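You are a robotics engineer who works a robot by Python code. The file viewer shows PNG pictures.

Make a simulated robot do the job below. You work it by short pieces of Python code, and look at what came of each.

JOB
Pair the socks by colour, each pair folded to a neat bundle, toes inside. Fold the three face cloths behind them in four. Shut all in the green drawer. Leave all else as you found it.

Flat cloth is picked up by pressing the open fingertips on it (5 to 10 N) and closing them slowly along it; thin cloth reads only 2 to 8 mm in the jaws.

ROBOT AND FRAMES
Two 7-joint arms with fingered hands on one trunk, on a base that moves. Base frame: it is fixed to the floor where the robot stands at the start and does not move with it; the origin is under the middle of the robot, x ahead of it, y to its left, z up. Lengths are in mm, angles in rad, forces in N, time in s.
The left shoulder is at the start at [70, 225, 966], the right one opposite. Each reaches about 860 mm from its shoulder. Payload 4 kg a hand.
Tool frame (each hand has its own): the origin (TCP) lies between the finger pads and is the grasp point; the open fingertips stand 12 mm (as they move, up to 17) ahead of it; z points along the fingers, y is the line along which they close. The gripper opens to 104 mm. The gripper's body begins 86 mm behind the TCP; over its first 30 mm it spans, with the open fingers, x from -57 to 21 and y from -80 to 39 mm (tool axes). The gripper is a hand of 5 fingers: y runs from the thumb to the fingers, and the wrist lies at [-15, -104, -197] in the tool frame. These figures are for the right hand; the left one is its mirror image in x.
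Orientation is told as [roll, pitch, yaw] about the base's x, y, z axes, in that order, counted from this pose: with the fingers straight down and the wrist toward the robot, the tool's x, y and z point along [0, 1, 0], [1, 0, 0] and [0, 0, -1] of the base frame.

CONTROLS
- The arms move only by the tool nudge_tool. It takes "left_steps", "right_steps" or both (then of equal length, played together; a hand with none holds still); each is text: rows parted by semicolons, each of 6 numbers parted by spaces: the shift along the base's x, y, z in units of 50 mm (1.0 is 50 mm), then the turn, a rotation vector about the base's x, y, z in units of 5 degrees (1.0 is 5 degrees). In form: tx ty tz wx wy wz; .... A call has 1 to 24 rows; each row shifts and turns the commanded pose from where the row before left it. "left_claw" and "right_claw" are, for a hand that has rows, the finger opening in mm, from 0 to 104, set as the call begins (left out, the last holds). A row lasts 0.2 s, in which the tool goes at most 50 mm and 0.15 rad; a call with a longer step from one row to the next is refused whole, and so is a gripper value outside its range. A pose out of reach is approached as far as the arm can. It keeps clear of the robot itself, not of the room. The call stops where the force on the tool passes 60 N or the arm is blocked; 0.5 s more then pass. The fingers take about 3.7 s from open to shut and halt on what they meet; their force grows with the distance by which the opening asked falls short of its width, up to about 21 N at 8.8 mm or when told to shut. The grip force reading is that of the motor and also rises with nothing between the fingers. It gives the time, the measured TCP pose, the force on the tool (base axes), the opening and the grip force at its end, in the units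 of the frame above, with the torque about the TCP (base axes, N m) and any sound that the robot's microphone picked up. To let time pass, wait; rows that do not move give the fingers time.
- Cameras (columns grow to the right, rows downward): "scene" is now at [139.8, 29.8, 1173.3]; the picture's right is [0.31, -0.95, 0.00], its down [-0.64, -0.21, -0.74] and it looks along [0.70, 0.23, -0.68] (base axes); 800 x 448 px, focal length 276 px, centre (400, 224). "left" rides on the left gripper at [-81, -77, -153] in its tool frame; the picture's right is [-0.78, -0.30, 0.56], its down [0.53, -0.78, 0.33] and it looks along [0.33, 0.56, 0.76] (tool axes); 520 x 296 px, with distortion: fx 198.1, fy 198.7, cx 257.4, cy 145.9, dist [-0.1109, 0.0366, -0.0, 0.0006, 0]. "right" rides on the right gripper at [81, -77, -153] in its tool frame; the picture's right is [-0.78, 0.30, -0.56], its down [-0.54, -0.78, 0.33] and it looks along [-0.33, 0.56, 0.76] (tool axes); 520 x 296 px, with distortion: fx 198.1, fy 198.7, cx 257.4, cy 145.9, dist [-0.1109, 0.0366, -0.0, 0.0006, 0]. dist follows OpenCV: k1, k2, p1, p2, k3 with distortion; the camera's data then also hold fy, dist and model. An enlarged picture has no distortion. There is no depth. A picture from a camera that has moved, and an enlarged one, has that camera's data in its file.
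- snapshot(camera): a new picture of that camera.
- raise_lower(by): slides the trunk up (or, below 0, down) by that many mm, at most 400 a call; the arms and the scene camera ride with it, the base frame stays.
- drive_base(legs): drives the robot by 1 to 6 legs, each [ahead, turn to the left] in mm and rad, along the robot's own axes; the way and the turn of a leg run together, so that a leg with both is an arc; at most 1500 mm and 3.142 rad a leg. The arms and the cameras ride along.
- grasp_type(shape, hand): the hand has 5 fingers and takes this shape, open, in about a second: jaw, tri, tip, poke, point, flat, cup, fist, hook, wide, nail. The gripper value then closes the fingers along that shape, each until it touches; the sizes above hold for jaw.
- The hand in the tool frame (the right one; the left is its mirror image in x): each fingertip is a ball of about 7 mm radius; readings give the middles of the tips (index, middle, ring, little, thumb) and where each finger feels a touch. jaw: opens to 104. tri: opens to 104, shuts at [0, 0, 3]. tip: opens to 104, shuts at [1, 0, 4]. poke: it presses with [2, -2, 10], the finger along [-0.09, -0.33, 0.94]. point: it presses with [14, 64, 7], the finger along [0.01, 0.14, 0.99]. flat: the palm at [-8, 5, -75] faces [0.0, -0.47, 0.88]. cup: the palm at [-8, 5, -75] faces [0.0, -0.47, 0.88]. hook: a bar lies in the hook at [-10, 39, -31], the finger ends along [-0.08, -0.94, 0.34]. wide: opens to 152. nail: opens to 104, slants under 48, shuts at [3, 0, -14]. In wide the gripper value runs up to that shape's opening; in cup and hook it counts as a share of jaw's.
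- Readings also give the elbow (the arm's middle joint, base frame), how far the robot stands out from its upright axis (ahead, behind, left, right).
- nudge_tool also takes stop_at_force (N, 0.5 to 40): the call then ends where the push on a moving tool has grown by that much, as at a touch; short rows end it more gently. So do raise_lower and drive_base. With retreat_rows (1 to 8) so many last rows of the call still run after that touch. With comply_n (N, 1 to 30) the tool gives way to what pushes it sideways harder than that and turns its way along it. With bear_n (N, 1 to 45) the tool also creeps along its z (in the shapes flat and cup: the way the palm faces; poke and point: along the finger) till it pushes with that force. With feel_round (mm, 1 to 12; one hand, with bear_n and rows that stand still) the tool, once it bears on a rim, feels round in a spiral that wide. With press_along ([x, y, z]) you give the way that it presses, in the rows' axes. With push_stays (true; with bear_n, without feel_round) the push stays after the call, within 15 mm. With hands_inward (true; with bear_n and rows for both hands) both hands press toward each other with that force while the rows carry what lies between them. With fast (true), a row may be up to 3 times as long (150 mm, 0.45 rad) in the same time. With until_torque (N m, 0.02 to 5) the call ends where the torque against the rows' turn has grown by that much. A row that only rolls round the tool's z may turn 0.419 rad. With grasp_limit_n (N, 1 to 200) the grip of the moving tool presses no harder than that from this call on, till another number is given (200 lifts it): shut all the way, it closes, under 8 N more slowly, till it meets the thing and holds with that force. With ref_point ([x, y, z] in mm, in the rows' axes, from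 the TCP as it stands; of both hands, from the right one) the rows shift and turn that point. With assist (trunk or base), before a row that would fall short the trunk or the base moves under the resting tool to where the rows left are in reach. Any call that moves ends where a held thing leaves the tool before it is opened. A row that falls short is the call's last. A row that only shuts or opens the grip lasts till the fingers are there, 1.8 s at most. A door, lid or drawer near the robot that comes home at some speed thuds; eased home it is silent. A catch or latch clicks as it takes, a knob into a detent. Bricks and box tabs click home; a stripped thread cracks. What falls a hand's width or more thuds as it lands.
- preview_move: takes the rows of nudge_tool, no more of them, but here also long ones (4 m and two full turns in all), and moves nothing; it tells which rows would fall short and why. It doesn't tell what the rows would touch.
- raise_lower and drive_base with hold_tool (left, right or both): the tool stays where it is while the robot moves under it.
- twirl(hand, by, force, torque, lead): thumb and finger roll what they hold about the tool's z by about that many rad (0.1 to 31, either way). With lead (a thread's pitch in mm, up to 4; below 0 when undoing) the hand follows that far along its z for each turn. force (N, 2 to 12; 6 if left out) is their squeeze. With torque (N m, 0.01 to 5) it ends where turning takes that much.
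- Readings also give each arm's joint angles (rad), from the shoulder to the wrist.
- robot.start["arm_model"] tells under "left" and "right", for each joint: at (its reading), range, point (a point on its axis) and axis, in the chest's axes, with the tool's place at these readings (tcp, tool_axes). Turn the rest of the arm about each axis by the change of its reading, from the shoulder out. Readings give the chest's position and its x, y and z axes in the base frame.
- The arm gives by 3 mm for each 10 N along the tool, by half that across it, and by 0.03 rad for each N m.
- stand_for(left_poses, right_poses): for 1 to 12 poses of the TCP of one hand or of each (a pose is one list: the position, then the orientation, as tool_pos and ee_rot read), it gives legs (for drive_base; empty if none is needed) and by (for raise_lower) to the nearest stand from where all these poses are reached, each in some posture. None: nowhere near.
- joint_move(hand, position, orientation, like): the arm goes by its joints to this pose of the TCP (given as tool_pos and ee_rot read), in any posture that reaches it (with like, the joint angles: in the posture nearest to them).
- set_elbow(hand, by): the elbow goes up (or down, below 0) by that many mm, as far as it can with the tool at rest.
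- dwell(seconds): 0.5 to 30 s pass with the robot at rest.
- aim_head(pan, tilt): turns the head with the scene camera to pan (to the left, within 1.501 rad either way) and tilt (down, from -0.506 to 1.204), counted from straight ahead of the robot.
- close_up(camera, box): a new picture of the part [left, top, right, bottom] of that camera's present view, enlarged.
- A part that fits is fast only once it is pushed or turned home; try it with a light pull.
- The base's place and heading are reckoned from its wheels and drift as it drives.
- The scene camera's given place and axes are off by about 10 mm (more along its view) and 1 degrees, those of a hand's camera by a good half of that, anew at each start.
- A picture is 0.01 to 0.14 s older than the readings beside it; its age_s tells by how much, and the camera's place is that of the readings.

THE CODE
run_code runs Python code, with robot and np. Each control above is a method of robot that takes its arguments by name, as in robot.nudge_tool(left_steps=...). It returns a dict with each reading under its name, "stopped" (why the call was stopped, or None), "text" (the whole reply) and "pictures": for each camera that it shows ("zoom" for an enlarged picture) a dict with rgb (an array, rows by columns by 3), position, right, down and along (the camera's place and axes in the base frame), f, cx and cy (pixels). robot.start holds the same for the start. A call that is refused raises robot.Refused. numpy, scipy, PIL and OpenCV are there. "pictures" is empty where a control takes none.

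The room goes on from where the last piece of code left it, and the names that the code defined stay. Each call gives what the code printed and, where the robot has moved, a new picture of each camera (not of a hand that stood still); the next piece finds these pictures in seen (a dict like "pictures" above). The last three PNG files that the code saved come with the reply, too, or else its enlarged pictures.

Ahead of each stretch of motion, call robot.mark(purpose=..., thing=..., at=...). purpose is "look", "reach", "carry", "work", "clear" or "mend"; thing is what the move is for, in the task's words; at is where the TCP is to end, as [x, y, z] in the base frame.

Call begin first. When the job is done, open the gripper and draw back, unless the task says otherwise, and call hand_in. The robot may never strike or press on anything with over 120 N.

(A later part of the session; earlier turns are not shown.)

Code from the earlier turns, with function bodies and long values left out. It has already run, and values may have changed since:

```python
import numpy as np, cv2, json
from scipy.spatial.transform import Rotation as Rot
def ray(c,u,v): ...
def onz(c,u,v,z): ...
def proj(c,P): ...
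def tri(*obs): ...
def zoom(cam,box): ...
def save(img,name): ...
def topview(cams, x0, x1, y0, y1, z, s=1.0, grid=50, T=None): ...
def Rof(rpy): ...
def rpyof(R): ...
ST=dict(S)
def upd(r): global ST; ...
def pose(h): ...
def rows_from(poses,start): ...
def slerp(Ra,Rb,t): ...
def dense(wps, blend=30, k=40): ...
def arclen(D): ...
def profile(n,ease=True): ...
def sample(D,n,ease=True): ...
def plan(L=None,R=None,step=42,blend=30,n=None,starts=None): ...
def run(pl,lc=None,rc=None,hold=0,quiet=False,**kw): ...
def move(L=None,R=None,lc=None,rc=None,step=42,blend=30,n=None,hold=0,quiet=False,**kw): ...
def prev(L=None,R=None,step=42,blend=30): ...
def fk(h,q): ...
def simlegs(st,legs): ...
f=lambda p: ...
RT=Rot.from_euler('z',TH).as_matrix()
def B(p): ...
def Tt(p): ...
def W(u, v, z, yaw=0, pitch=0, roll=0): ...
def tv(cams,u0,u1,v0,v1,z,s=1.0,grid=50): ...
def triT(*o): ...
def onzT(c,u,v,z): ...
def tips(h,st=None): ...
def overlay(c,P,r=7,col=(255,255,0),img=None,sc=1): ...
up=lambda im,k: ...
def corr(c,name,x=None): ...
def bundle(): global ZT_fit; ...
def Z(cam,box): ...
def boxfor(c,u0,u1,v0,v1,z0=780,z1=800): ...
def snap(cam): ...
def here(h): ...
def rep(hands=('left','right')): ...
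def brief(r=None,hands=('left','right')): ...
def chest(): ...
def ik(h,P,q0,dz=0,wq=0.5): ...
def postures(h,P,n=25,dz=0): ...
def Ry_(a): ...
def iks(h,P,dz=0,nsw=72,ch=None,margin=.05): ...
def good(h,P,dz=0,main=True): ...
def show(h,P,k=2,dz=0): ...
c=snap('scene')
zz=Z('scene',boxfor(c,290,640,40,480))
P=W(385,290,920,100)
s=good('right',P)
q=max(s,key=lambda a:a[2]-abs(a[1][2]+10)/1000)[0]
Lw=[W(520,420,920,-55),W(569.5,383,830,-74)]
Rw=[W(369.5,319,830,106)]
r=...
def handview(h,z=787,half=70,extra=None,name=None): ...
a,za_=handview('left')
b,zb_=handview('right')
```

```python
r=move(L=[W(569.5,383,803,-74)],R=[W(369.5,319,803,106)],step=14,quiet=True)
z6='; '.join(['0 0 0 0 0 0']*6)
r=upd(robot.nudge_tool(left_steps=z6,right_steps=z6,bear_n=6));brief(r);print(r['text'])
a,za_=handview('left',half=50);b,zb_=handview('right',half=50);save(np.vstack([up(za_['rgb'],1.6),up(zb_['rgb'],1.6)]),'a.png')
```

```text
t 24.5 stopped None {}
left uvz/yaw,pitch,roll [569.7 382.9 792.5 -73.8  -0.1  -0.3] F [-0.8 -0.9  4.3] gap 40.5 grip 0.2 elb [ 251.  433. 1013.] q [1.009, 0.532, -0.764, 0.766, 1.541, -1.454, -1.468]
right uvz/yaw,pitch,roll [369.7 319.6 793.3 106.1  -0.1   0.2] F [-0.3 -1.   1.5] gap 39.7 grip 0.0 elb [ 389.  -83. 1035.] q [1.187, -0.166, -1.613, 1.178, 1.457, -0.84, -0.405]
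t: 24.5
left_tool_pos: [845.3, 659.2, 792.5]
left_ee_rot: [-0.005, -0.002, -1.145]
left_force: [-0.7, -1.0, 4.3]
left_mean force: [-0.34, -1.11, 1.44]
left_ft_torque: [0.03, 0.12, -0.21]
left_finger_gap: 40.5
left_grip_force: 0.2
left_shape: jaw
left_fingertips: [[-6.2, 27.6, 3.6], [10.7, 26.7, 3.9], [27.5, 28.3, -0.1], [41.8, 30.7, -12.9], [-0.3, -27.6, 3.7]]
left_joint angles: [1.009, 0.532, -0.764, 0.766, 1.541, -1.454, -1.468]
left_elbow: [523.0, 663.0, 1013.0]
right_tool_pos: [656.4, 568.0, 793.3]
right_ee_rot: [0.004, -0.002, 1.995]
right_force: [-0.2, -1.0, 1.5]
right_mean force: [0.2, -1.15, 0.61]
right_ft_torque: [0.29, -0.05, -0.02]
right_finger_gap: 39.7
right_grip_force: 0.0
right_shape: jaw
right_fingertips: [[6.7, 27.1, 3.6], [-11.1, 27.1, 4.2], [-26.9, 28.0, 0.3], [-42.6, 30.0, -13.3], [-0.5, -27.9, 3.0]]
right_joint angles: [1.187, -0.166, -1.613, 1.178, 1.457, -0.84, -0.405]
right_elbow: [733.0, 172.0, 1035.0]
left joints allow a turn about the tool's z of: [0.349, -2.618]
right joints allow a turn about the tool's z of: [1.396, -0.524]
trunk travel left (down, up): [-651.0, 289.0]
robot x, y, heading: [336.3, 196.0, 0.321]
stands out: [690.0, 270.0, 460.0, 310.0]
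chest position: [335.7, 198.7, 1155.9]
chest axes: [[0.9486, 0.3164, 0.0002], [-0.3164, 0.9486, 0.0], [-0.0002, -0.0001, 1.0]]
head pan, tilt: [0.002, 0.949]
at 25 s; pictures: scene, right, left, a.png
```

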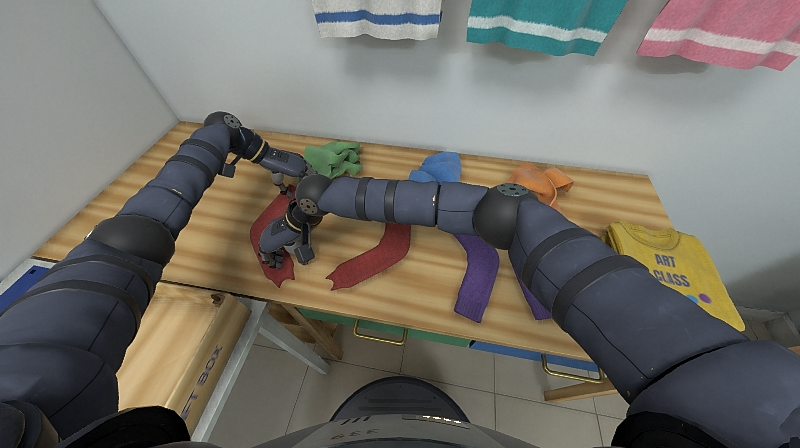

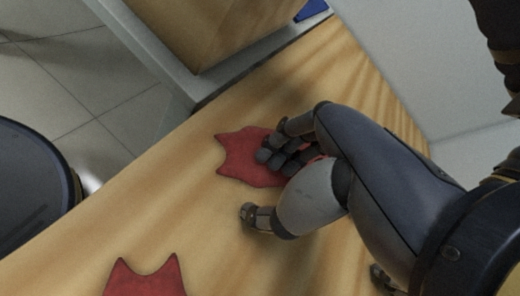

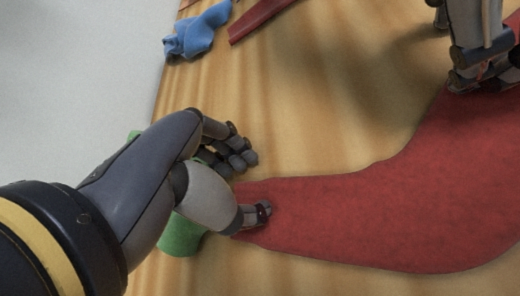

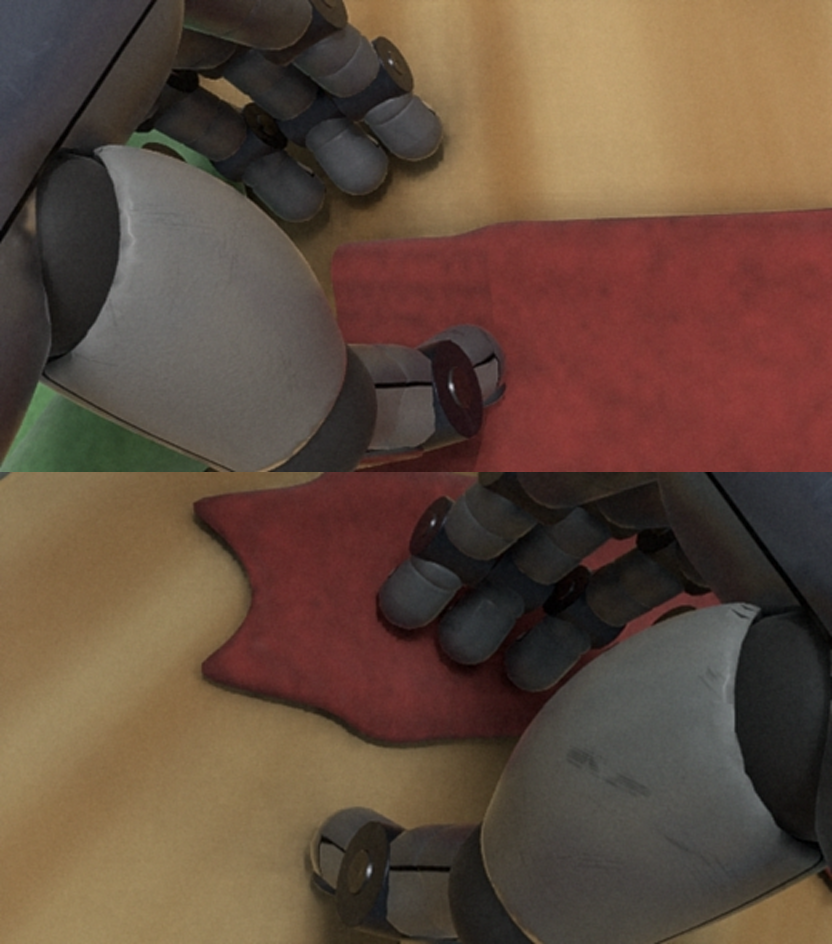

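```python
def Zr(n): return '; '.join(['0 0 0 0 0 0']*n)
r=upd(robot.nudge_tool(left_steps=Zr(6),right_steps=Zr(6),bear_n=6.5));brief(r)
print(r['left_fingertips'],r['right_fingertips'])
robot.mark(purpose='work',thing='red sock',at=list(B([569.5,383,792])))
r=upd(robot.nudge_tool(left_steps=Zr(9),right_steps=Zr(9),bear_n=6.5,left_claw=0,right_claw=0));brief(r)
print(r['left_fingertips'],r['right_fingertips'])
a,za_=handview('left',half=50);b,zb_=handview('right',half=50);save(np.vstack([up(za_['rgb'],1.6),up(zb_['rgb'],1.6)]),'a.png')
```

```text
t 26.0 stopped None {}
left uvz/yaw,pitch,roll [569.6 381.8 792.5 -73.8   0.1  -0.2] F [-1.  -0.8  6.6] gap 40.5 grip 0.0 elb [ 251.  432. 1013.] q [1.009, 0.531, -0.764, 0.768, 1.539, -1.452, -1.466]
right uvz/yaw,pitch,roll [369.8 319.8 792.8 106.1  -0.5   0.2] F [ 0.4 -0.7  5.5] gap 39.0 grip 0.0 elb [ 389.  -83. 1033.] q [1.183, -0.164, -1.611, 1.175, 1.457, -0.834, -0.412]
[[-6.2, 27.6, 3.6], [10.7, 26.7, 3.9], [27.5, 28.3, -0.1], [41.8, 30.7, -12.9], [-0.3, -27.6, 3.7]] [[6.1, 25.7, 2.9], [-11.1, 27.1, 4.2], [-26.9, 28.0, 0.3], [-42.6, 30.0, -13.3], [-0.5, -27.9, 3.0]]
t 29.8 stopped None {}
left uvz/yaw,pitch,roll [569.6 382.  793.  -73.8  -0.1  -0.1] F [-1.4 -0.2  6.2] gap 0.0 grip 20.7 elb [ 251.  432. 1013.] q [1.009, 0.532, -0.763, 0.768, 1.539, -1.452, -1.468]
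right uvz/yaw,pitch,roll [369.9 319.2 792.7 106.   -0.2   0.1] F [ 0.1 -1.4  5.9] gap 0.0 grip 20.8 elb [ 389.  -83. 1034.] q [1.185, -0.166, -1.613, 1.175, 1.454, -0.838, -0.408]
[[-3.8, 5.0, 5.5], [11.5, 0.5, 5.3], [28.1, 0.0, 0.7], [42.5, 0.9, -11.9], [1.6, -7.0, 4.0]] [[7.6, 0.5, 3.6], [-10.2, 0.8, 3.5], [-28.9, 0.2, 0.5], [-43.6, 2.6, -13.2], [-0.8, -2.1, 2.6]]
at 30 s; pictures: scene, right, left, a.png
```

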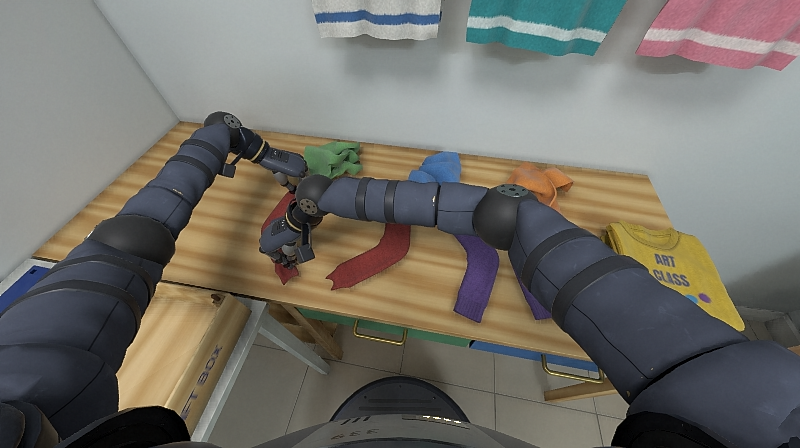

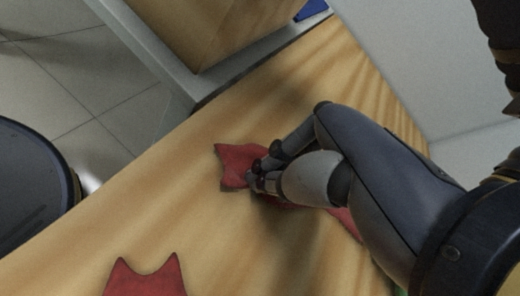

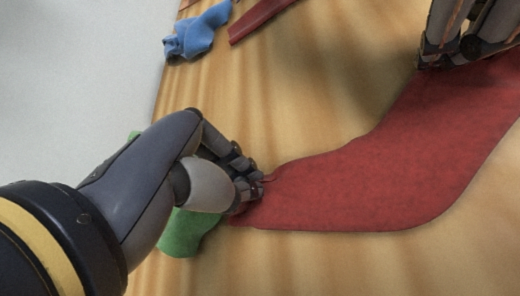

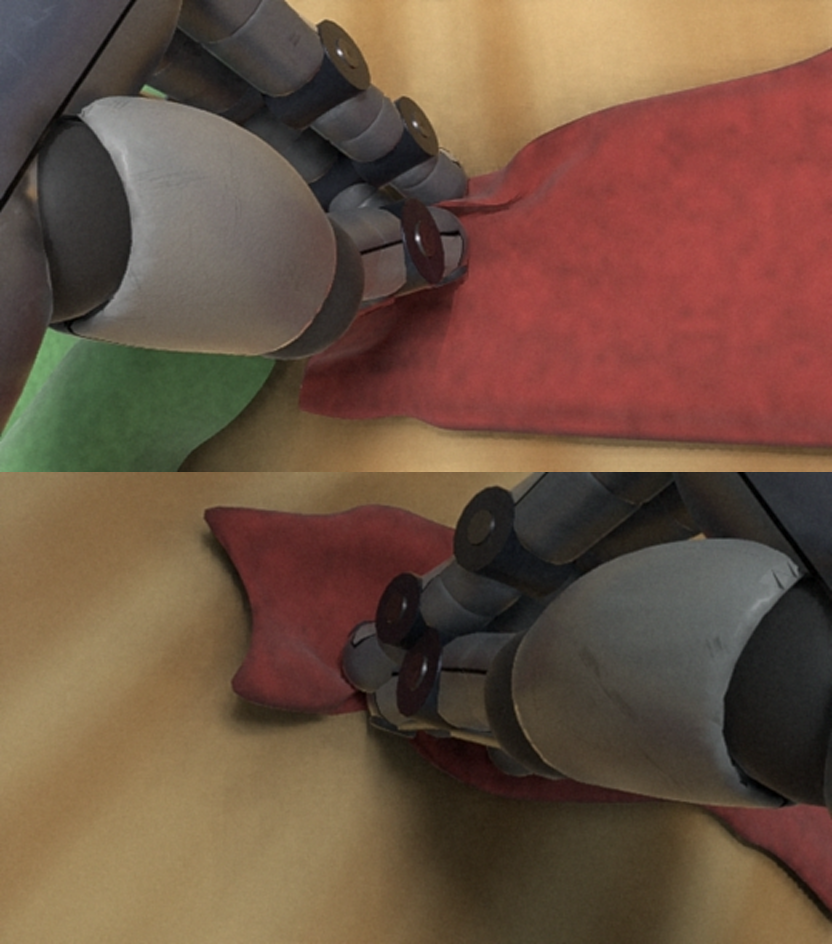

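```python
robot.mark(purpose='carry',thing='red sock',at=list(B([565,350,900])))
r=move(L=[W(569.5,383,830,-74),W(566,360,900,-78)],R=[W(369.5,319,830,106),W(363,310,900,102)],step=22)
print(r['left_fingertips'],r['right_fingertips'])
zz=Z('scene',[210,130,430,300])
```

```text
t 31.7 stopped None {}
left uvz/yaw,pitch,roll [566.6 360.9 896.2 -77.6   0.    0. ] F [-1.3  0.3 -0.2] gap 0.0 grip 20.9 elb [ 253.  447. 1041.] q [1.1, 0.583, -0.733, 0.991, 1.557, -1.614, -1.281]
right uvz/yaw,pitch,roll [363.1 309.6 896.1 102.    0.    0. ] F [-0.8 -1.1 -0.8] gap 0.0 grip 2.7 elb [ 414. -100. 1091.] q [1.367, -0.101, -1.534, 1.407, 1.433, -0.949, -0.122]
[[-3.8, 5.0, 5.5], [11.5, 0.5, 5.3], [28.1, 0.0, 0.7], [42.5, 0.9, -11.9], [1.6, -7.0, 4.0]] [[6.4, 1.6, 4.1], [-11.5, 3.1, 3.6], [-29.2, 3.1, -0.2], [-43.6, 5.8, -11.7], [-0.5, -5.6, 3.1]]
at 32 s; pictures: scene, right, left, 060_zoom.png
```

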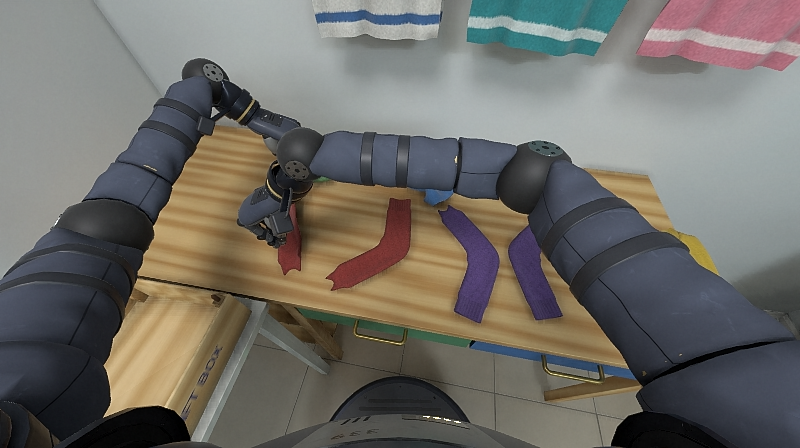

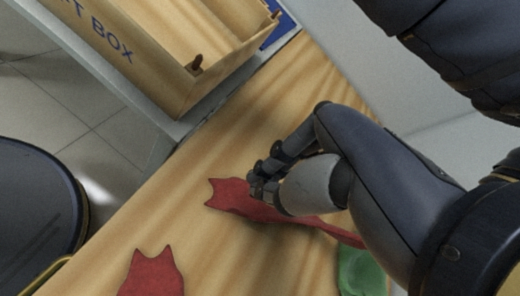

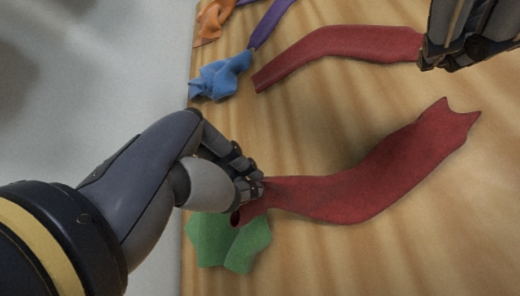

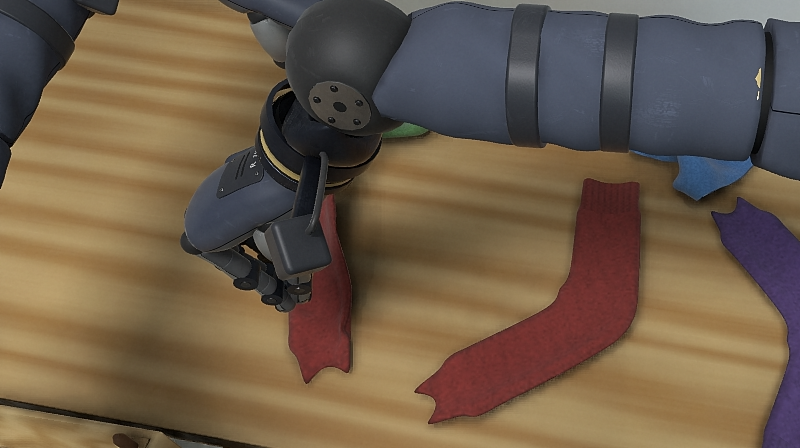

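```python
cl=Z('left',[220,70,500,240]);cr=Z('right',[170,140,380,260])
save(np.hstack([tv([cl],290,520,260,450,784,s=2.6,grid=25),tv([cr],290,520,260,450,784,s=2.6,grid=25)]),'top.png')
save(np.vstack([up(cl['rgb'],1.7),up(cr['rgb'],1.7)]),'a.png')
```

```text
at 32 s; pictures: top.png, a.png
```

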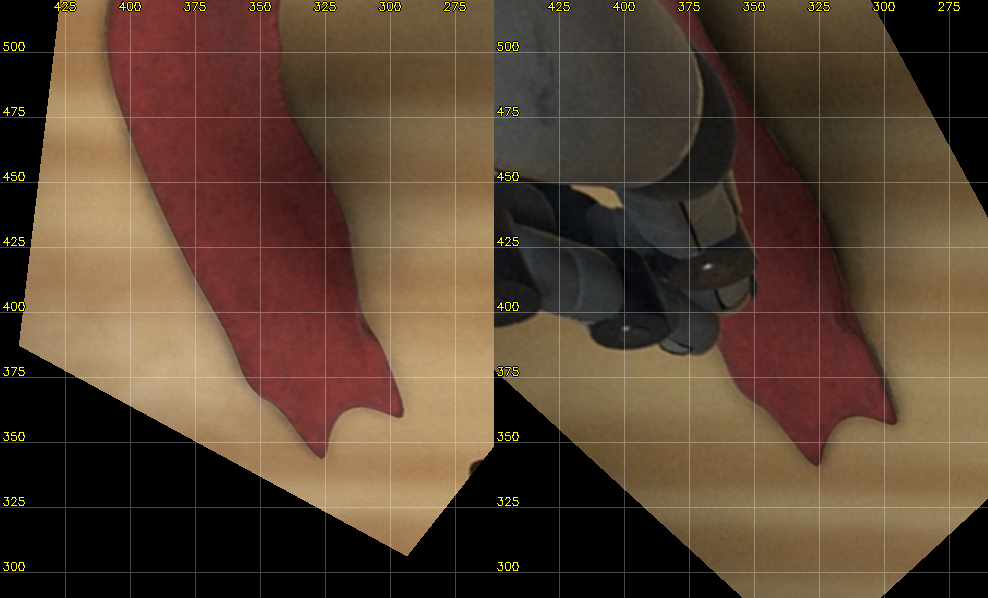

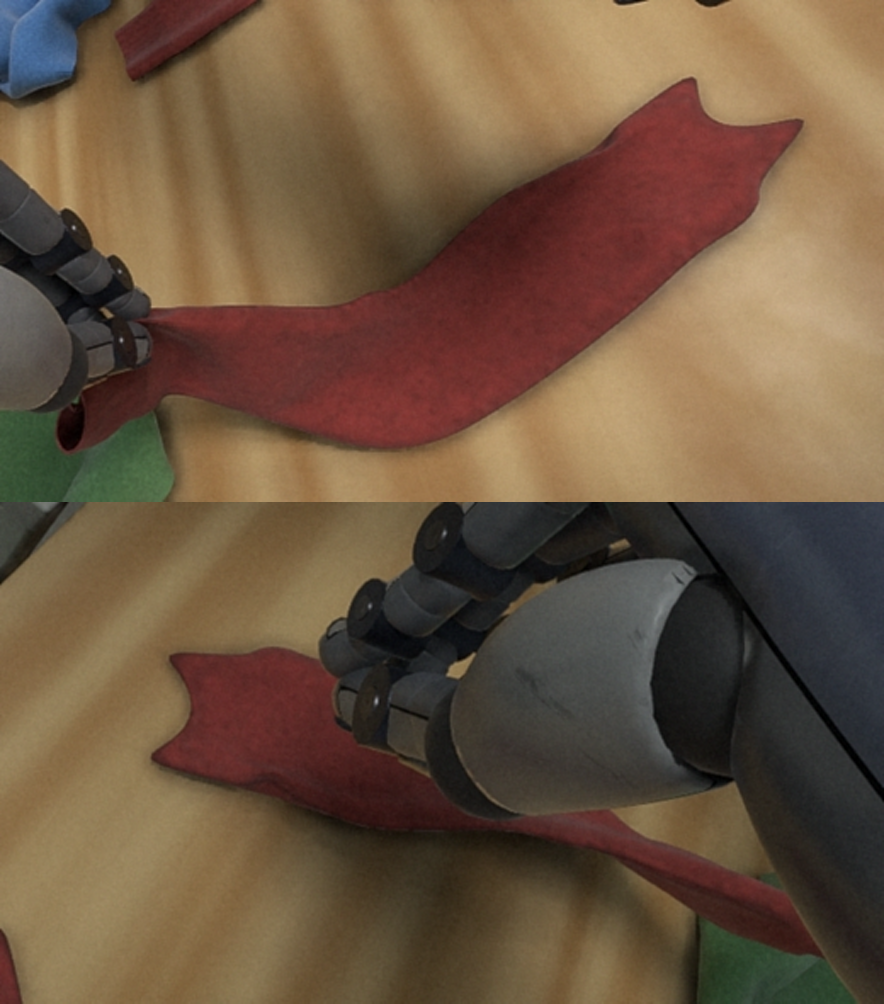

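```python
robot.mark(purpose='mend',thing='red sock toe',at=list(B([408,324,792])))
r=move(R=[W(404,322,850,108,-2),W(408,324,796,108,-2)],rc=32,step=18,quiet=True)
r=upd(robot.nudge_tool(right_steps=Zr(5),bear_n=7));brief(r,['right']);print(r['right_fingertips'])
a,za_=handview('right',half=50)
r=upd(robot.nudge_tool(right_steps=Zr(7),bear_n=7,right_claw=0));brief(r,['right']);print(r['right_fingertips'])
b,zb_=handview('right',half=50);save(np.vstack([up(za_['rgb'],1.6),up(zb_['rgb'],1.6)]),'a.png')
```

```text
t 36.0 stopped None {'right_touch': [None, None, None, None, [2.9, -27.3, 11.5]]}
right uvz/yaw,pitch,roll [408.1 324.6 792.5 107.9  -1.8   0. ] F [-0.5 -1.   6.3] gap 33.4 grip 0.2 elb [ 383.  -74. 1030.] q [1.164, -0.195, -1.532, 1.0, 1.566, -0.878, -0.656]
[[6.8, 22.9, 3.9], [-10.5, 23.4, 4.1], [-28.3, 23.7, 0.6], [-42.6, 25.3, -13.1], [0.1, -24.1, 3.3]]
t 39.4 stopped None {'right_touch': [None, None, None, None, [2.9, -12.5, 12.7]]}
right uvz/yaw,pitch,roll [408.  325.2 793.3 107.9  -1.8  -0.1] F [-0.2 -2.1  6.9] gap 0.0 grip 20.7 elb [ 383.  -74. 1030.] q [1.164, -0.195, -1.531, 1.002, 1.562, -0.878, -0.654]
[[8.0, 2.3, 4.4], [-9.9, 3.2, 4.5], [-27.8, -0.1, 1.7], [-42.2, 2.8, -13.3], [0.0, -8.2, 4.3]]
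at 39 s; pictures: scene, right, a.png
```

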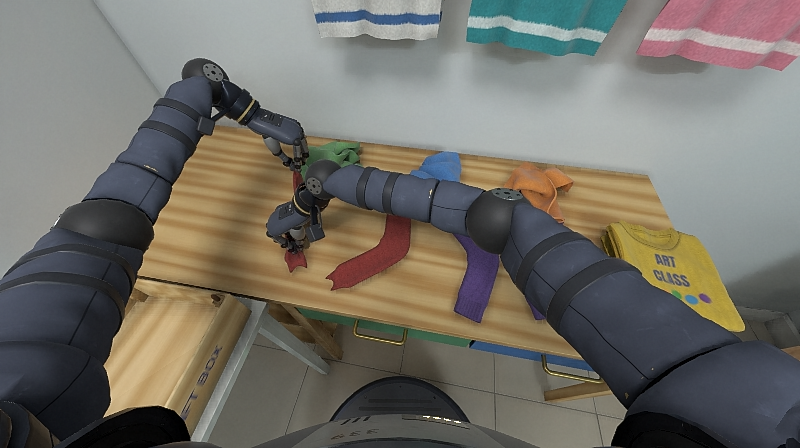

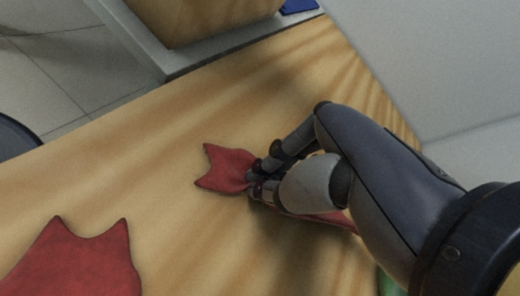

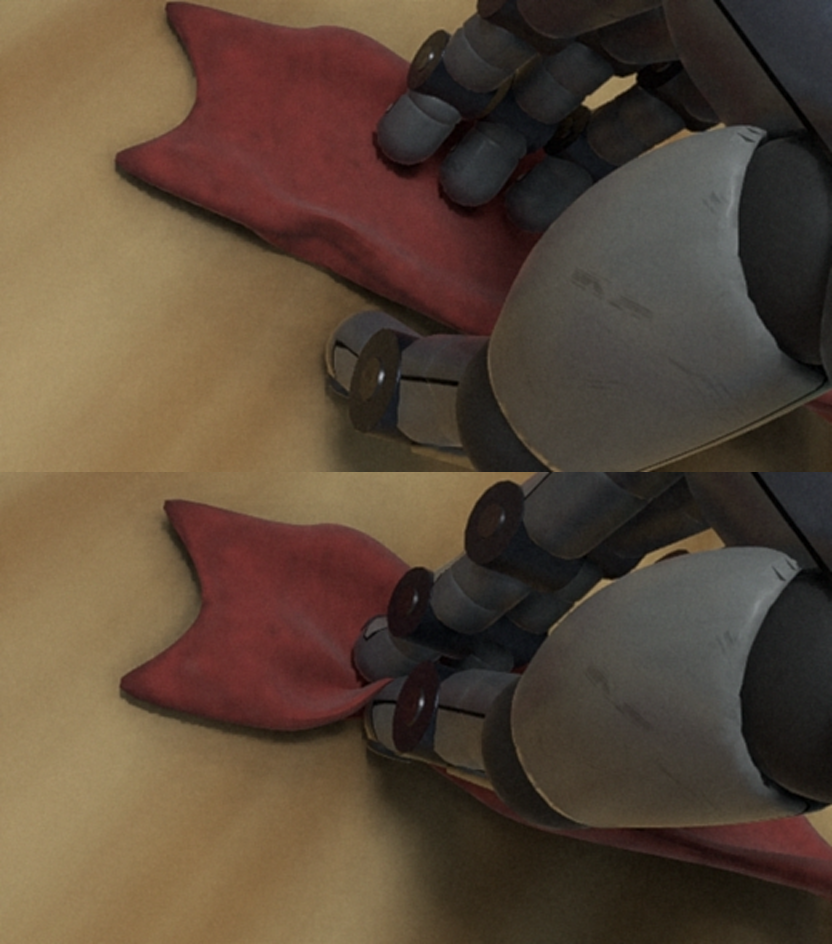

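```python
robot.mark(purpose='carry',thing='red sock',at=list(B([544,32,905])))
Lw=[W(575,350,903,-79),W(575,200,910,-94),W(546,40,905,-105)]
Rw=[W(392,318,895,104),W(378,210,910,87),W(356,108,905,70)]
r=prev(L=Lw,R=Rw,step=25)
def relcheck(pl):
    print([int(np.linalg.norm(a[0]-b[0])) for a,b in zip(pl['left'],pl['right'])])
# stage the two hands on a common clock
def sync(Lk,Rk,ns,starts=None):
    out={}
    for h,K in(('left',Lk),('right',Rk)):
        if K is None: continue
        K=[(starts or {}).get(h) or pose(h)]+list(K);tk=np.r_[0,np.cumsum(ns)].astype(float);N=int(tk[-1])
        from scipy.interpolate import PchipInterpolator
        rv=np.array([Rot.from_matrix(k[1]@K[0][1].T).as_rotvec() for k in K])
        Y=np.c_[np.array([k[0] for k in K]),rv]
        f=PchipInterpolator(np.r_[-1e-0,tk,N+1],np.vstack([Y[0],Y,Y[-1]]))
        out[h]=[(f(t)[:3],Rot.from_rotvec(f(t)[3:]).as_matrix()@K[0][1]) for t in range(1,N+1)]
    return out
def chk(pl):
    for h,v in pl.items():
        v=[pose(h)]+list(v)
        print(h,len(v)-1,'max step',max(np.linalg.norm(a[0]-b[0]) for a,b in zip(v[:-1],v[1:])).round(1),max(np.linalg.norm(Rot.from_matrix(b[1]@a[1].T).as_rotvec()) for a,b in zip(v[:-1],v[1:])).round(3))
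    n=len(next(iter(pl.values())));idx=np.unique(np.linspace(0,n-1,min(n,24)).round().astype(int))
    r=robot.preview_move(**{h+'_steps':rows_from([v[i] for i in idx],pose(h)) for h,v in pl.items()})
    ok='fall short' not in r['text']
    print('reach ok' if ok else [l for l in r['text'].split('\n') if 'short' in l]);return ok
pl=sync(Lw,Rw,[5,5,7]);relcheck(pl)
if chk(pl):
    r=run(pl);print(r['left_fingertips'],r['right_fingertips'])
```

```text
every row is in reach
left fingertips at the last pose, as now bent (base frame): [[866.0, 312.0, 900.0], [882.0, 314.0, 900.0], [898.0, 313.0, 904.0], [912.0, 311.0, 917.0], [873.0, 323.0, 901.0]]
right fingertips at the last pose, as now bent (base frame): [[665.0, 360.0, 898.0], [683.0, 357.0, 898.0], [700.0, 350.0, 901.0], [715.0, 349.0, 915.0], [671.0, 348.0, 898.0]]
[188, 183, 180, 182, 185, 188, 191, 194, 196, 197, 196, 196, 197, 198, 200, 201, 201]
left 17 max step 38.1 0.067
right 17 max step 29.2 0.071
reach ok
t 43.3 stopped None {}
left uvz/yaw,pitch,roll [ 545.8   39.8  904.5 -105.1   -0.1   -0.2] F [ 2.2  0.9 -0.4] gap 0.0 grip 21.3 elb [ 329.  292. 1031.] q [1.145, 0.061, -0.925, 1.075, 1.489, -1.6, -1.147]
right uvz/yaw,pitch,roll [356.4 107.  901.   70.    0.    0.1] F [-0.1  0.2 -0.5] gap 0.0 grip 20.9 elb [ 421. -295. 1088.] q [1.34, 0.497, -1.56, 2.239, 0.913, -1.129, 0.782]
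[[-3.6, 6.2, 5.0], [11.5, 0.5, 5.3], [28.1, 0.0, 0.7], [42.5, 0.9, -11.9], [1.6, -7.0, 4.0]] [[8.0, 2.3, 4.4], [-9.9, 3.2, 4.5], [-27.8, -0.1, 1.7], [-42.2, 2.8, -13.3], [-1.2, -6.7, 3.6]]
at 43 s; pictures: scene, right, left
```

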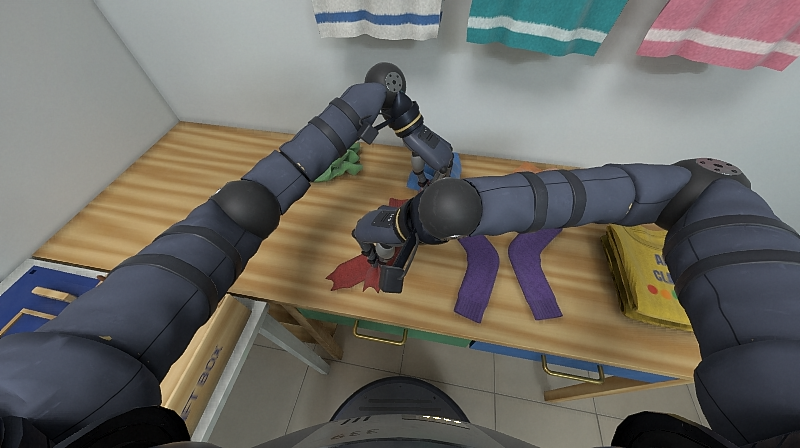

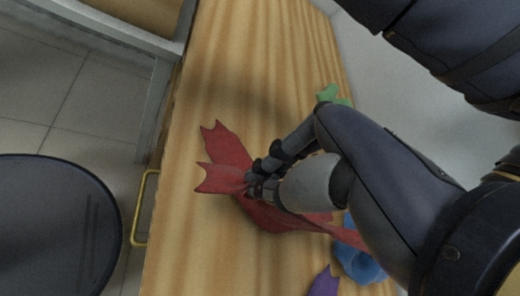

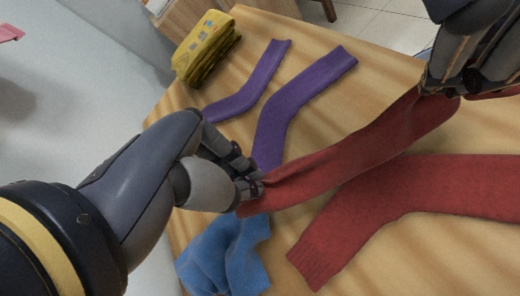

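```python
cl=Z('left',[220,70,520,296]);cr=Z('right',[170,110,400,260])
def mark_pts(c,P,k=1.7,labels=None):
    im=up(c['rgb'],k)
    for i,p in enumerate(P):
        u,v=proj(c,B(p))[0]*k
        if abs(u)<4000 and abs(v)<4000:
            cv2.circle(im,(int(u),int(v)),3,(255,255,0),-1);cv2.putText(im,str(labels[i] if labels else i),(int(u)+4,int(v)),0,.45,(255,255,0),1)
    return im
P=[[451,73,z] for z in(900,870,840,810,785)]
save(np.vstack([mark_pts(cl,P,labels=[p[2] for p in P]),mark_pts(cr,P,labels=[p[2] for p in P])]),'a.png')
```

```text
at 44 s; pictures: a.png
```

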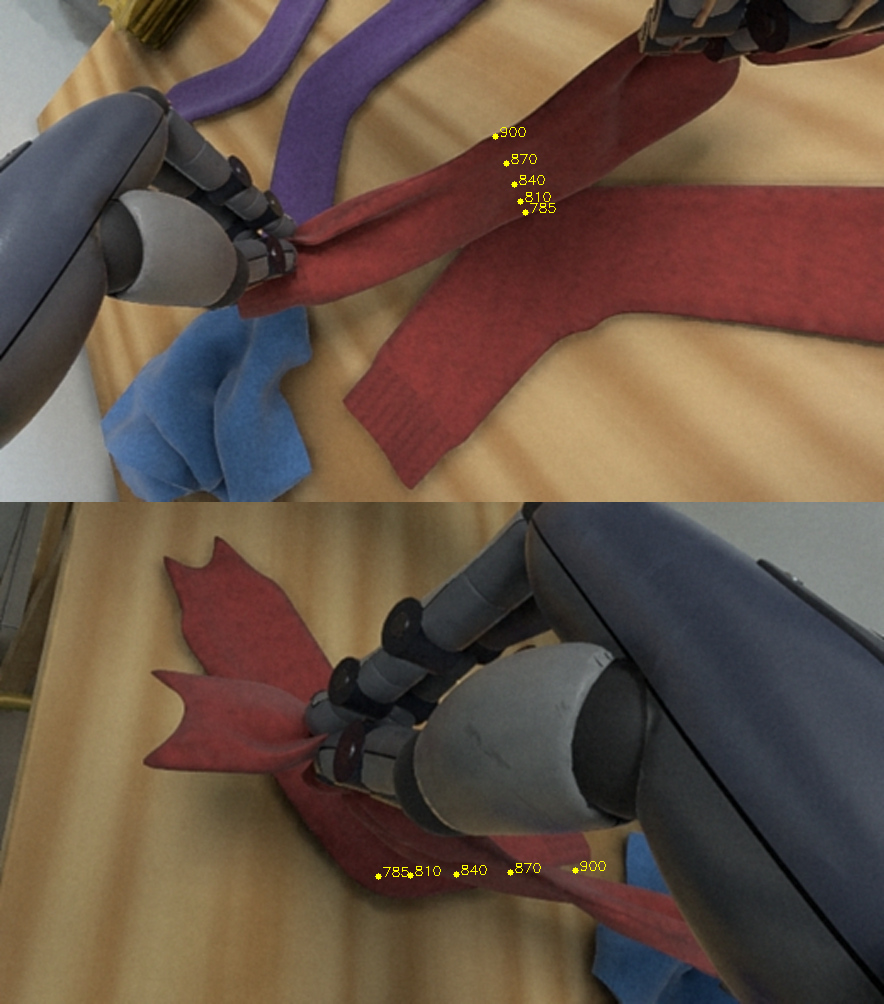

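```python
def track(h,poses,verbose=True):
    q=np.array(ST[h+'_joint angles']);ok=True
    for P in poses:
        s=iks(h,P,margin=0.02)
        if not s: print('none',Tt(P[0]).round());ok=False;continue
        a=min(s,key=lambda a:np.linalg.norm(a[0]-q)-.5*min(a[2],.4))
        if verbose: print(Tt(P[0]).round(),a[0].round(2),'dq',np.abs(a[0]-q).max().round(2),'mg',round(a[2],2),'elb',a[1].round())
        q=a[0]
    return ok
track('right',[W(362,112,900,70,20),W(362,112,895,70,45),W(376,155,850,70,45),W(392,197,803,70,35)])
track('left',[W(538,46,900,-109,-20),W(538,46,895,-109,-45),W(556,89,850,-109,-45),W(572,131,803,-109,-35)])
cr=Z('right',[190,145,310,225]);cl=Z('left',[360,30,520,150]);c2=Z('scene',[315,220,440,300])
```

```text
[362. 112. 900.] [ 1.45  0.28 -1.57  1.97  1.27 -1.35  0.66] dq 0.36 mg 0.65 elb [ 390. -298.  -38.]
[362. 112. 895.] [ 1.49  0.03 -1.63  1.58  1.56 -1.63  0.52] dq 0.39 mg 0.38 elb [ 399. -214.  -27.]
[376. 155. 850.] [ 1.42 -0.11 -1.69  1.34  1.51 -1.57  0.42] dq 0.25 mg 0.29 elb [ 392. -168.  -50.]
[392. 197. 803.] [ 1.34 -0.14 -1.71  1.25  1.37 -1.37  0.39] dq 0.2 mg 0.26 elb [ 385. -159.  -76.]
[538.  46. 900.] [ 1.05  0.08 -0.78  0.95  1.71 -1.64 -1.38] dq 0.24 mg 0.37 elb [ 364.  238. -151.]
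[538.  46. 895.] [ 1.02  0.01 -0.63  0.59  1.95 -1.75 -1.66] dq 0.36 mg 0.26 elb [ 359.  217. -160.]
none [556.  89. 850.]
none [572. 131. 803.]
at 44 s; pictures: 078_zoom.png, 079_zoom.png, 080_zoom.png
```

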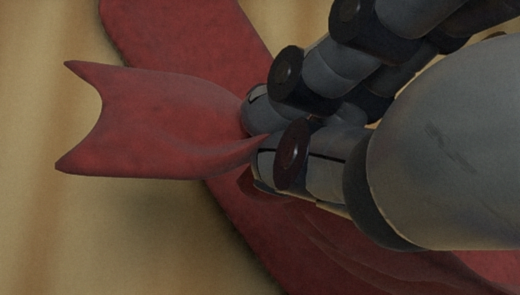

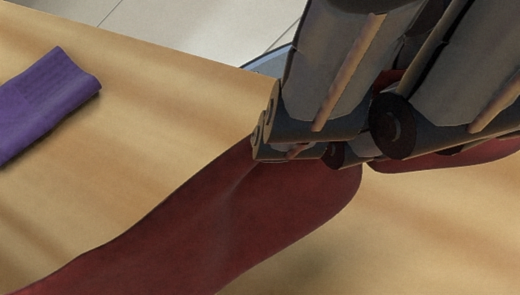

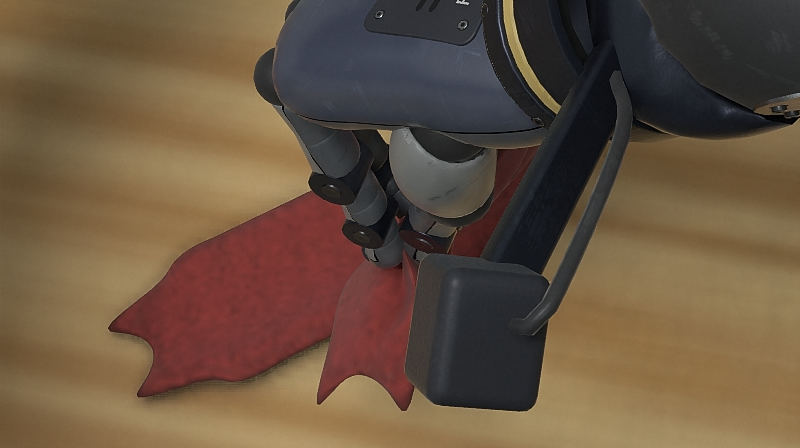

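```python
print('convex spike',triT((cr,64,61),(c2,318,403)),'concave spike',triT((cr,55,168),(c2,405,410)))
def rotW(P,axis,deg):
    a=RT@(np.array(axis,float)/np.linalg.norm(axis));return (P[0],Rot.from_rotvec(a*np.radians(deg)).as_matrix()@P[1])
for yaw,pt,ro in[(-100,-35,0),(-100,-30,10),(-100,-30,-10),(-105,-30,15),(-105,-30,-15),(-95,-35,0)]:
    s=good('left',W(572,131,803,yaw,pt,ro));print(yaw,pt,ro,len(s),s[0][0][3].round(2) if s else None,s[0][3].round() if s else None)
```

```text
convex spike (array([306.5, 127.8, 862.2]), [0.2, 0.2]) concave spike (array([304.4,  96.7, 875.9]), [0.3, 0.3])
-100 -35 0 0 None None
-100 -30 10 19 0.75 [ 633.  211. -235.]
-100 -30 -10 0 None None
-105 -30 15 18 0.74 [ 633.  213. -237.]
-105 -30 -15 0 None None
-95 -35 0 25 0.41 [ 653.  215. -252.]
at 44 s; pictures: none, as the robot has not moved
```

```python
robot.mark(purpose='work',thing='red sock turned over',at=list(B([537,48,890])))
pl=sync([W(537,48,888,-105,-45,10)],[W(366,110,888,70,55)],[9])
track('right',pl['right'][2::3]);track('left',pl['left'][2::3])
if chk(pl):
    r=run(pl,hold=1)
    cl=Z('left',[200,50,520,296]);cr=Z('right',[150,100,420,280])
    P=[[451,79,z] for z in(888,860,830,800,785)]
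    save(np.vstack([mark_pts(cl,P,labels=[p[2] for p in P]),mark_pts(cr,P,labels=[p[2] for p in P])]),'a.png')
```

```text
[359. 108. 898.] [ 1.45  0.35 -1.59  2.07  1.19 -1.26  0.71] dq 0.27 mg 0.75 elb [ 384. -320.  -38.]
[364. 109. 891.] [ 1.51  0.08 -1.65  1.66  1.54 -1.55  0.54] dq 0.41 mg 0.46 elb [ 400. -231.  -22.]
[366. 110. 888.] [ 1.53 -0.08 -1.74  1.4   1.7  -1.68  0.44] dq 0.26 mg 0.32 elb [ 397. -179.  -16.]
[544.  42. 900.] [ 1.06  0.13 -0.86  1.11  1.61 -1.52 -1.23] dq 0.12 mg 0.48 elb [ 364.  252. -149.]
[539.  46. 892.] [ 0.88  0.15 -0.64  1.07  1.78 -1.5  -1.45] dq 0.22 mg 0.51 elb [ 332.  261. -198.]
[537.  48. 888.] [ 0.81  0.14 -0.56  1.    1.92 -1.51 -1.59] dq 0.14 mg 0.5 elb [ 318.  259. -215.]
left 9 max step 3.4 0.133
right 9 max step 2.7 0.159
reach ok
Traceback (most recent call last):
  File "code32", line 6, in <module>
    r=run(pl,hold=1)
  File "code5", line 76, in run
    r=upd(robot.nudge_tool(**a,**kw))
          ~~~~~~~~~~~~~~~~^^^^^^^^^^
Refused: row 4 steps farther than a row can; nothing moved
at 44 s; pictures: scene
```

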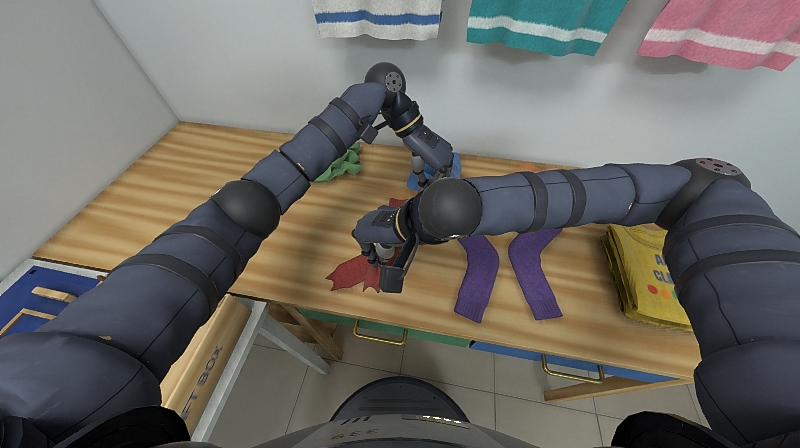

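```python
def chk(pl):
    ok=True
    for h,v in pl.items():
        v=[pose(h)]+list(v)
        ms=max(np.linalg.norm(a[0]-b[0]) for a,b in zip(v[:-1],v[1:]));mr=max(np.linalg.norm(Rot.from_matrix(b[1]@a[1].T).as_rotvec()) for a,b in zip(v[:-1],v[1:]))
        print(h,len(v)-1,'max step',round(ms,1),round(mr,3))
        if ms>49.8 or mr>.149: ok=False;print('STEP TOO LONG')
    n=len(next(iter(pl.values())));idx=np.unique(np.linspace(0,n-1,min(n,24)).round().astype(int))
    r=robot.preview_move(**{h+'_steps':rows_from([v[i] for i in idx],pose(h)) for h,v in pl.items()})
    o='fall short' not in r['text']
    print('reach ok' if o else [l for l in r['text'].split('\n') if 'short' in l]);return ok and o
pl=sync([W(537,48,888,-105,-45,10)],[W(366,110,888,70,55)],[11])
if chk(pl):
    r=run(pl,hold=1)
    cl=Z('left',[200,50,520,296]);cr=Z('right',[150,100,420,280])
    P=[[451,79,z] for z in(888,860,830,800,785)]
    save(np.vstack([mark_pts(cl,P,labels=[p[2] for p in P]),mark_pts(cr,P,labels=[p[2] for p in P])]),'a.png')
```

```text
left 11 max step 2.8 0.109
right 11 max step 2.2 0.131
reach ok
t 46.3 stopped None {}
left uvz/yaw,pitch,roll [ 537.1   48.7  888.3 -105.2  -44.9   10.2] F [ 2.2 -1.6  0.9] gap 0.0 grip 20.7 elb [267. 312. 942.] q [0.806, 0.136, -0.562, 0.995, 1.916, -1.506, -1.592]
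right uvz/yaw,pitch,roll [366.  110.1 888.3  69.7  55.   -0.2] F [-1.2 -2.6 -0.8] gap 0.0 grip 21.1 elb [ 422. -107. 1127.] q [1.487, -0.073, -1.689, 1.4, 1.639, -1.731, 0.443]
at 46 s; pictures: scene, right, left, a.png
```

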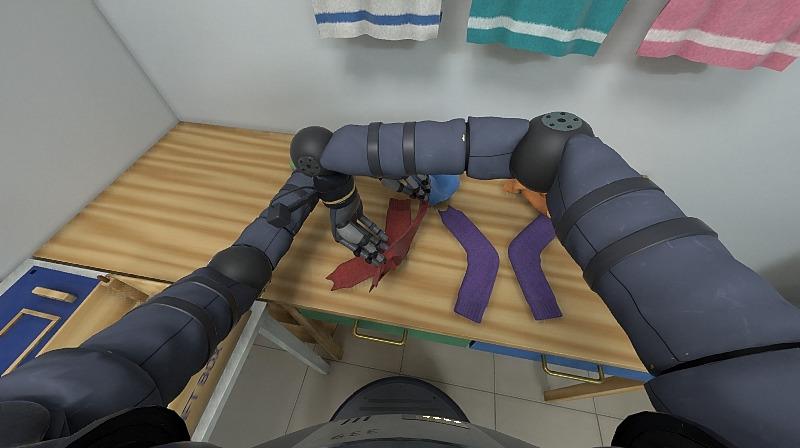

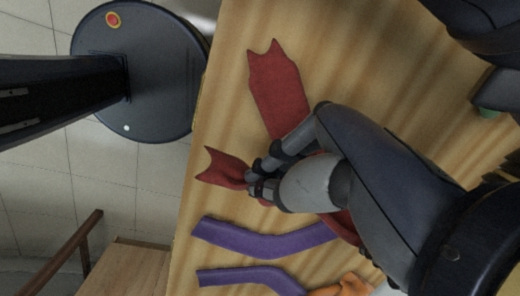

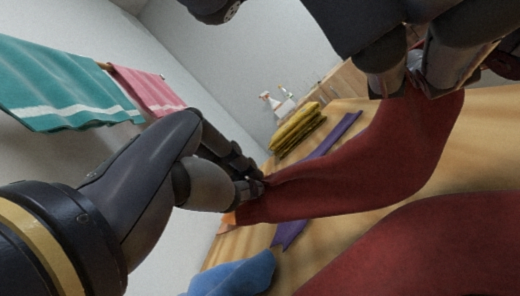

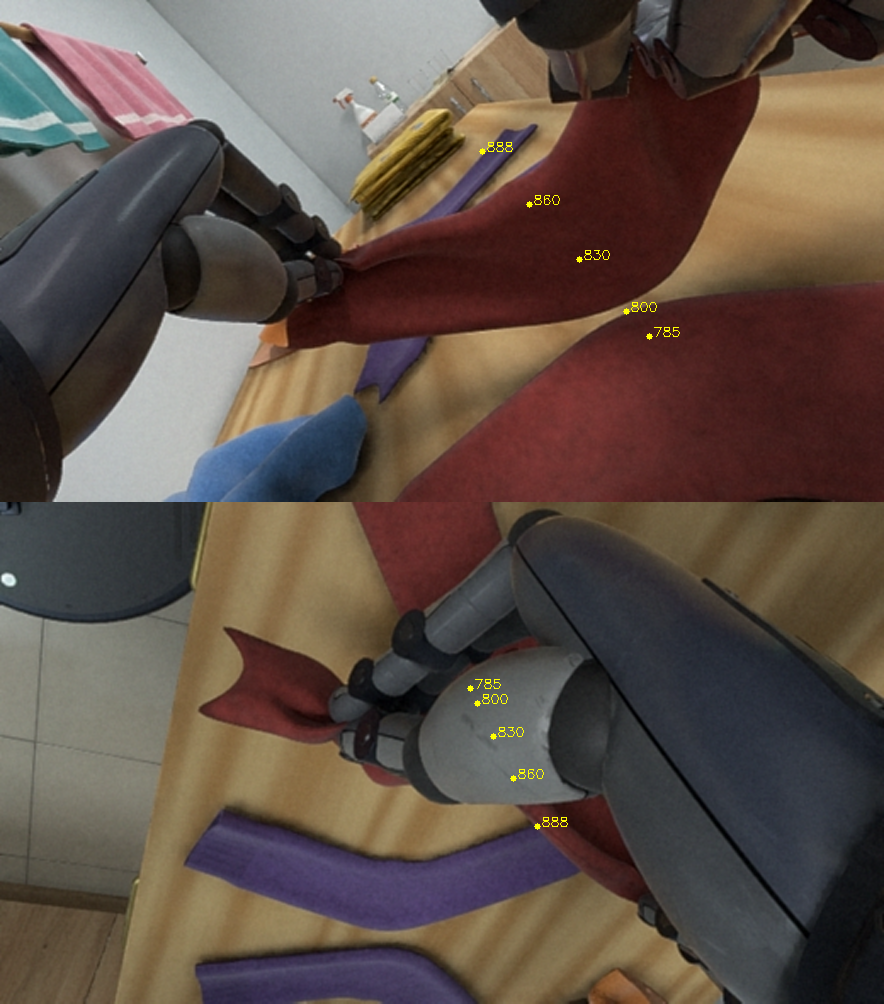

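```python
c2=Z('scene',[315,190,470,300])
P=[[451,79,z] for z in(888,860,830,800,785)]
save(mark_pts(c2,P,1.3,labels=[p[2] for p in P]),'a.png')
o,d=ray(cl,635/1.7,300/1.7)
print([Tt(o+d*t).round() for t in(150,170,190,210,230)])
```

```text
[array([452., 113., 832.]), array([449.,  99., 819.]), array([447.,  84., 806.]), array([444.,  69., 793.]), array([441.,  54., 780.])]
at 46 s; pictures: a.png
```

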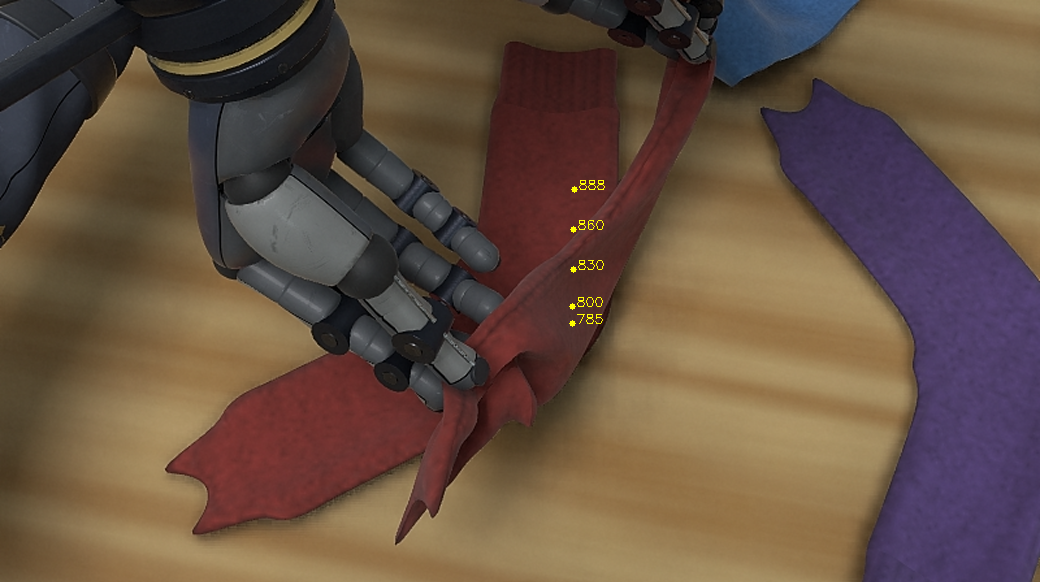

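```python
robot.mark(purpose='carry',thing='red sock onto its mate',at=list(B([576,133,801])))
def arcpts(p0,p1,fr,zs,a0,a1):
    p0,p1,a0,a1=map(lambda x:np.array(x,float),(p0,p1,a0,a1))
    return [W(*(p0+(p1-p0)*f),z,*(a0+(a1-a0)*f)) for f,z in zip(fr,zs)]
fr=[.06,.35,.68,.92,1];zs=[874,862,842,816,801]
Lk=arcpts((539,46),(574,131),fr,zs,(-105,-45,10),(-103,-35,14));Rk=arcpts((368,108),(393,197),fr,zs,(70,55,0),(70,47,0))
pl=sync(Lk,Rk,[2,3,3,3,3])
track('right',pl['right'][2::3]);track('left',pl['left'][2::3])
if chk(pl):
    r=run(pl,hold=1)
    cl=Z('left',[200,50,520,296]);cr=Z('right',[150,100,420,280]);c2=Z('scene',[300,180,470,300])
```

```text
[372. 119. 870.] [ 1.44 -0.09 -1.69  1.35  1.59 -1.71  0.41] dq 0.05 mg 0.29 elb [ 394. -174.  -44.]
[380. 149. 856.] [ 1.4  -0.16 -1.67  1.23  1.53 -1.68  0.36] dq 0.12 mg 0.24 elb [ 388. -152.  -55.]
[387. 177. 833.] [ 1.35 -0.24 -1.66  1.09  1.46 -1.64  0.3 ] dq 0.14 mg 0.16 elb [ 378. -128.  -71.]
[392. 193. 809.] [ 1.3  -0.29 -1.66  0.98  1.4  -1.59  0.25] dq 0.11 mg 0.11 elb [ 369. -112.  -86.]
[544.  56. 870.] [ 0.81  0.13 -0.56  0.93  1.9  -1.51 -1.65] dq 0.07 mg 0.49 elb [ 321.  258. -213.]
[555.  85. 856.] [ 0.84  0.17 -0.57  0.88  1.88 -1.52 -1.7 ] dq 0.05 mg 0.48 elb [ 324.  269. -207.]
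[566. 112. 833.] [ 0.86  0.18 -0.57  0.79  1.85 -1.53 -1.8 ] dq 0.09 mg 0.48 elb [ 329.  274. -200.]
[573. 127. 809.] [ 0.88  0.17 -0.58  0.68  1.83 -1.54 -1.89] dq 0.11 mg 0.47 elb [ 333.  271. -194.]
left 14 max step 12.6 0.023
right 14 max step 12.7 0.016
reach ok
t 49.7 stopped None {}
left uvz/yaw,pitch,roll [ 574.2  131.1  801.  -102.8  -35.1   13.8] F [-0.2 -1.7  0. ] gap 0.0 grip 20.5 elb [283. 322. 965.] q [0.892, 0.161, -0.567, 0.623, 1.813, -1.545, -1.927]
right uvz/yaw,pitch,roll [393.3 197.  801.5  70.1  47.    0. ] F [-0.4 -2.3 -0.9] gap 0.0 grip 21.4 elb [ 378.  -40. 1065.] q [1.274, -0.304, -1.651, 0.944, 1.374, -1.587, 0.23]
at 51 s; pictures: scene, right, left, 092_zoom.png, 093_zoom.png, 094_zoom.png
```

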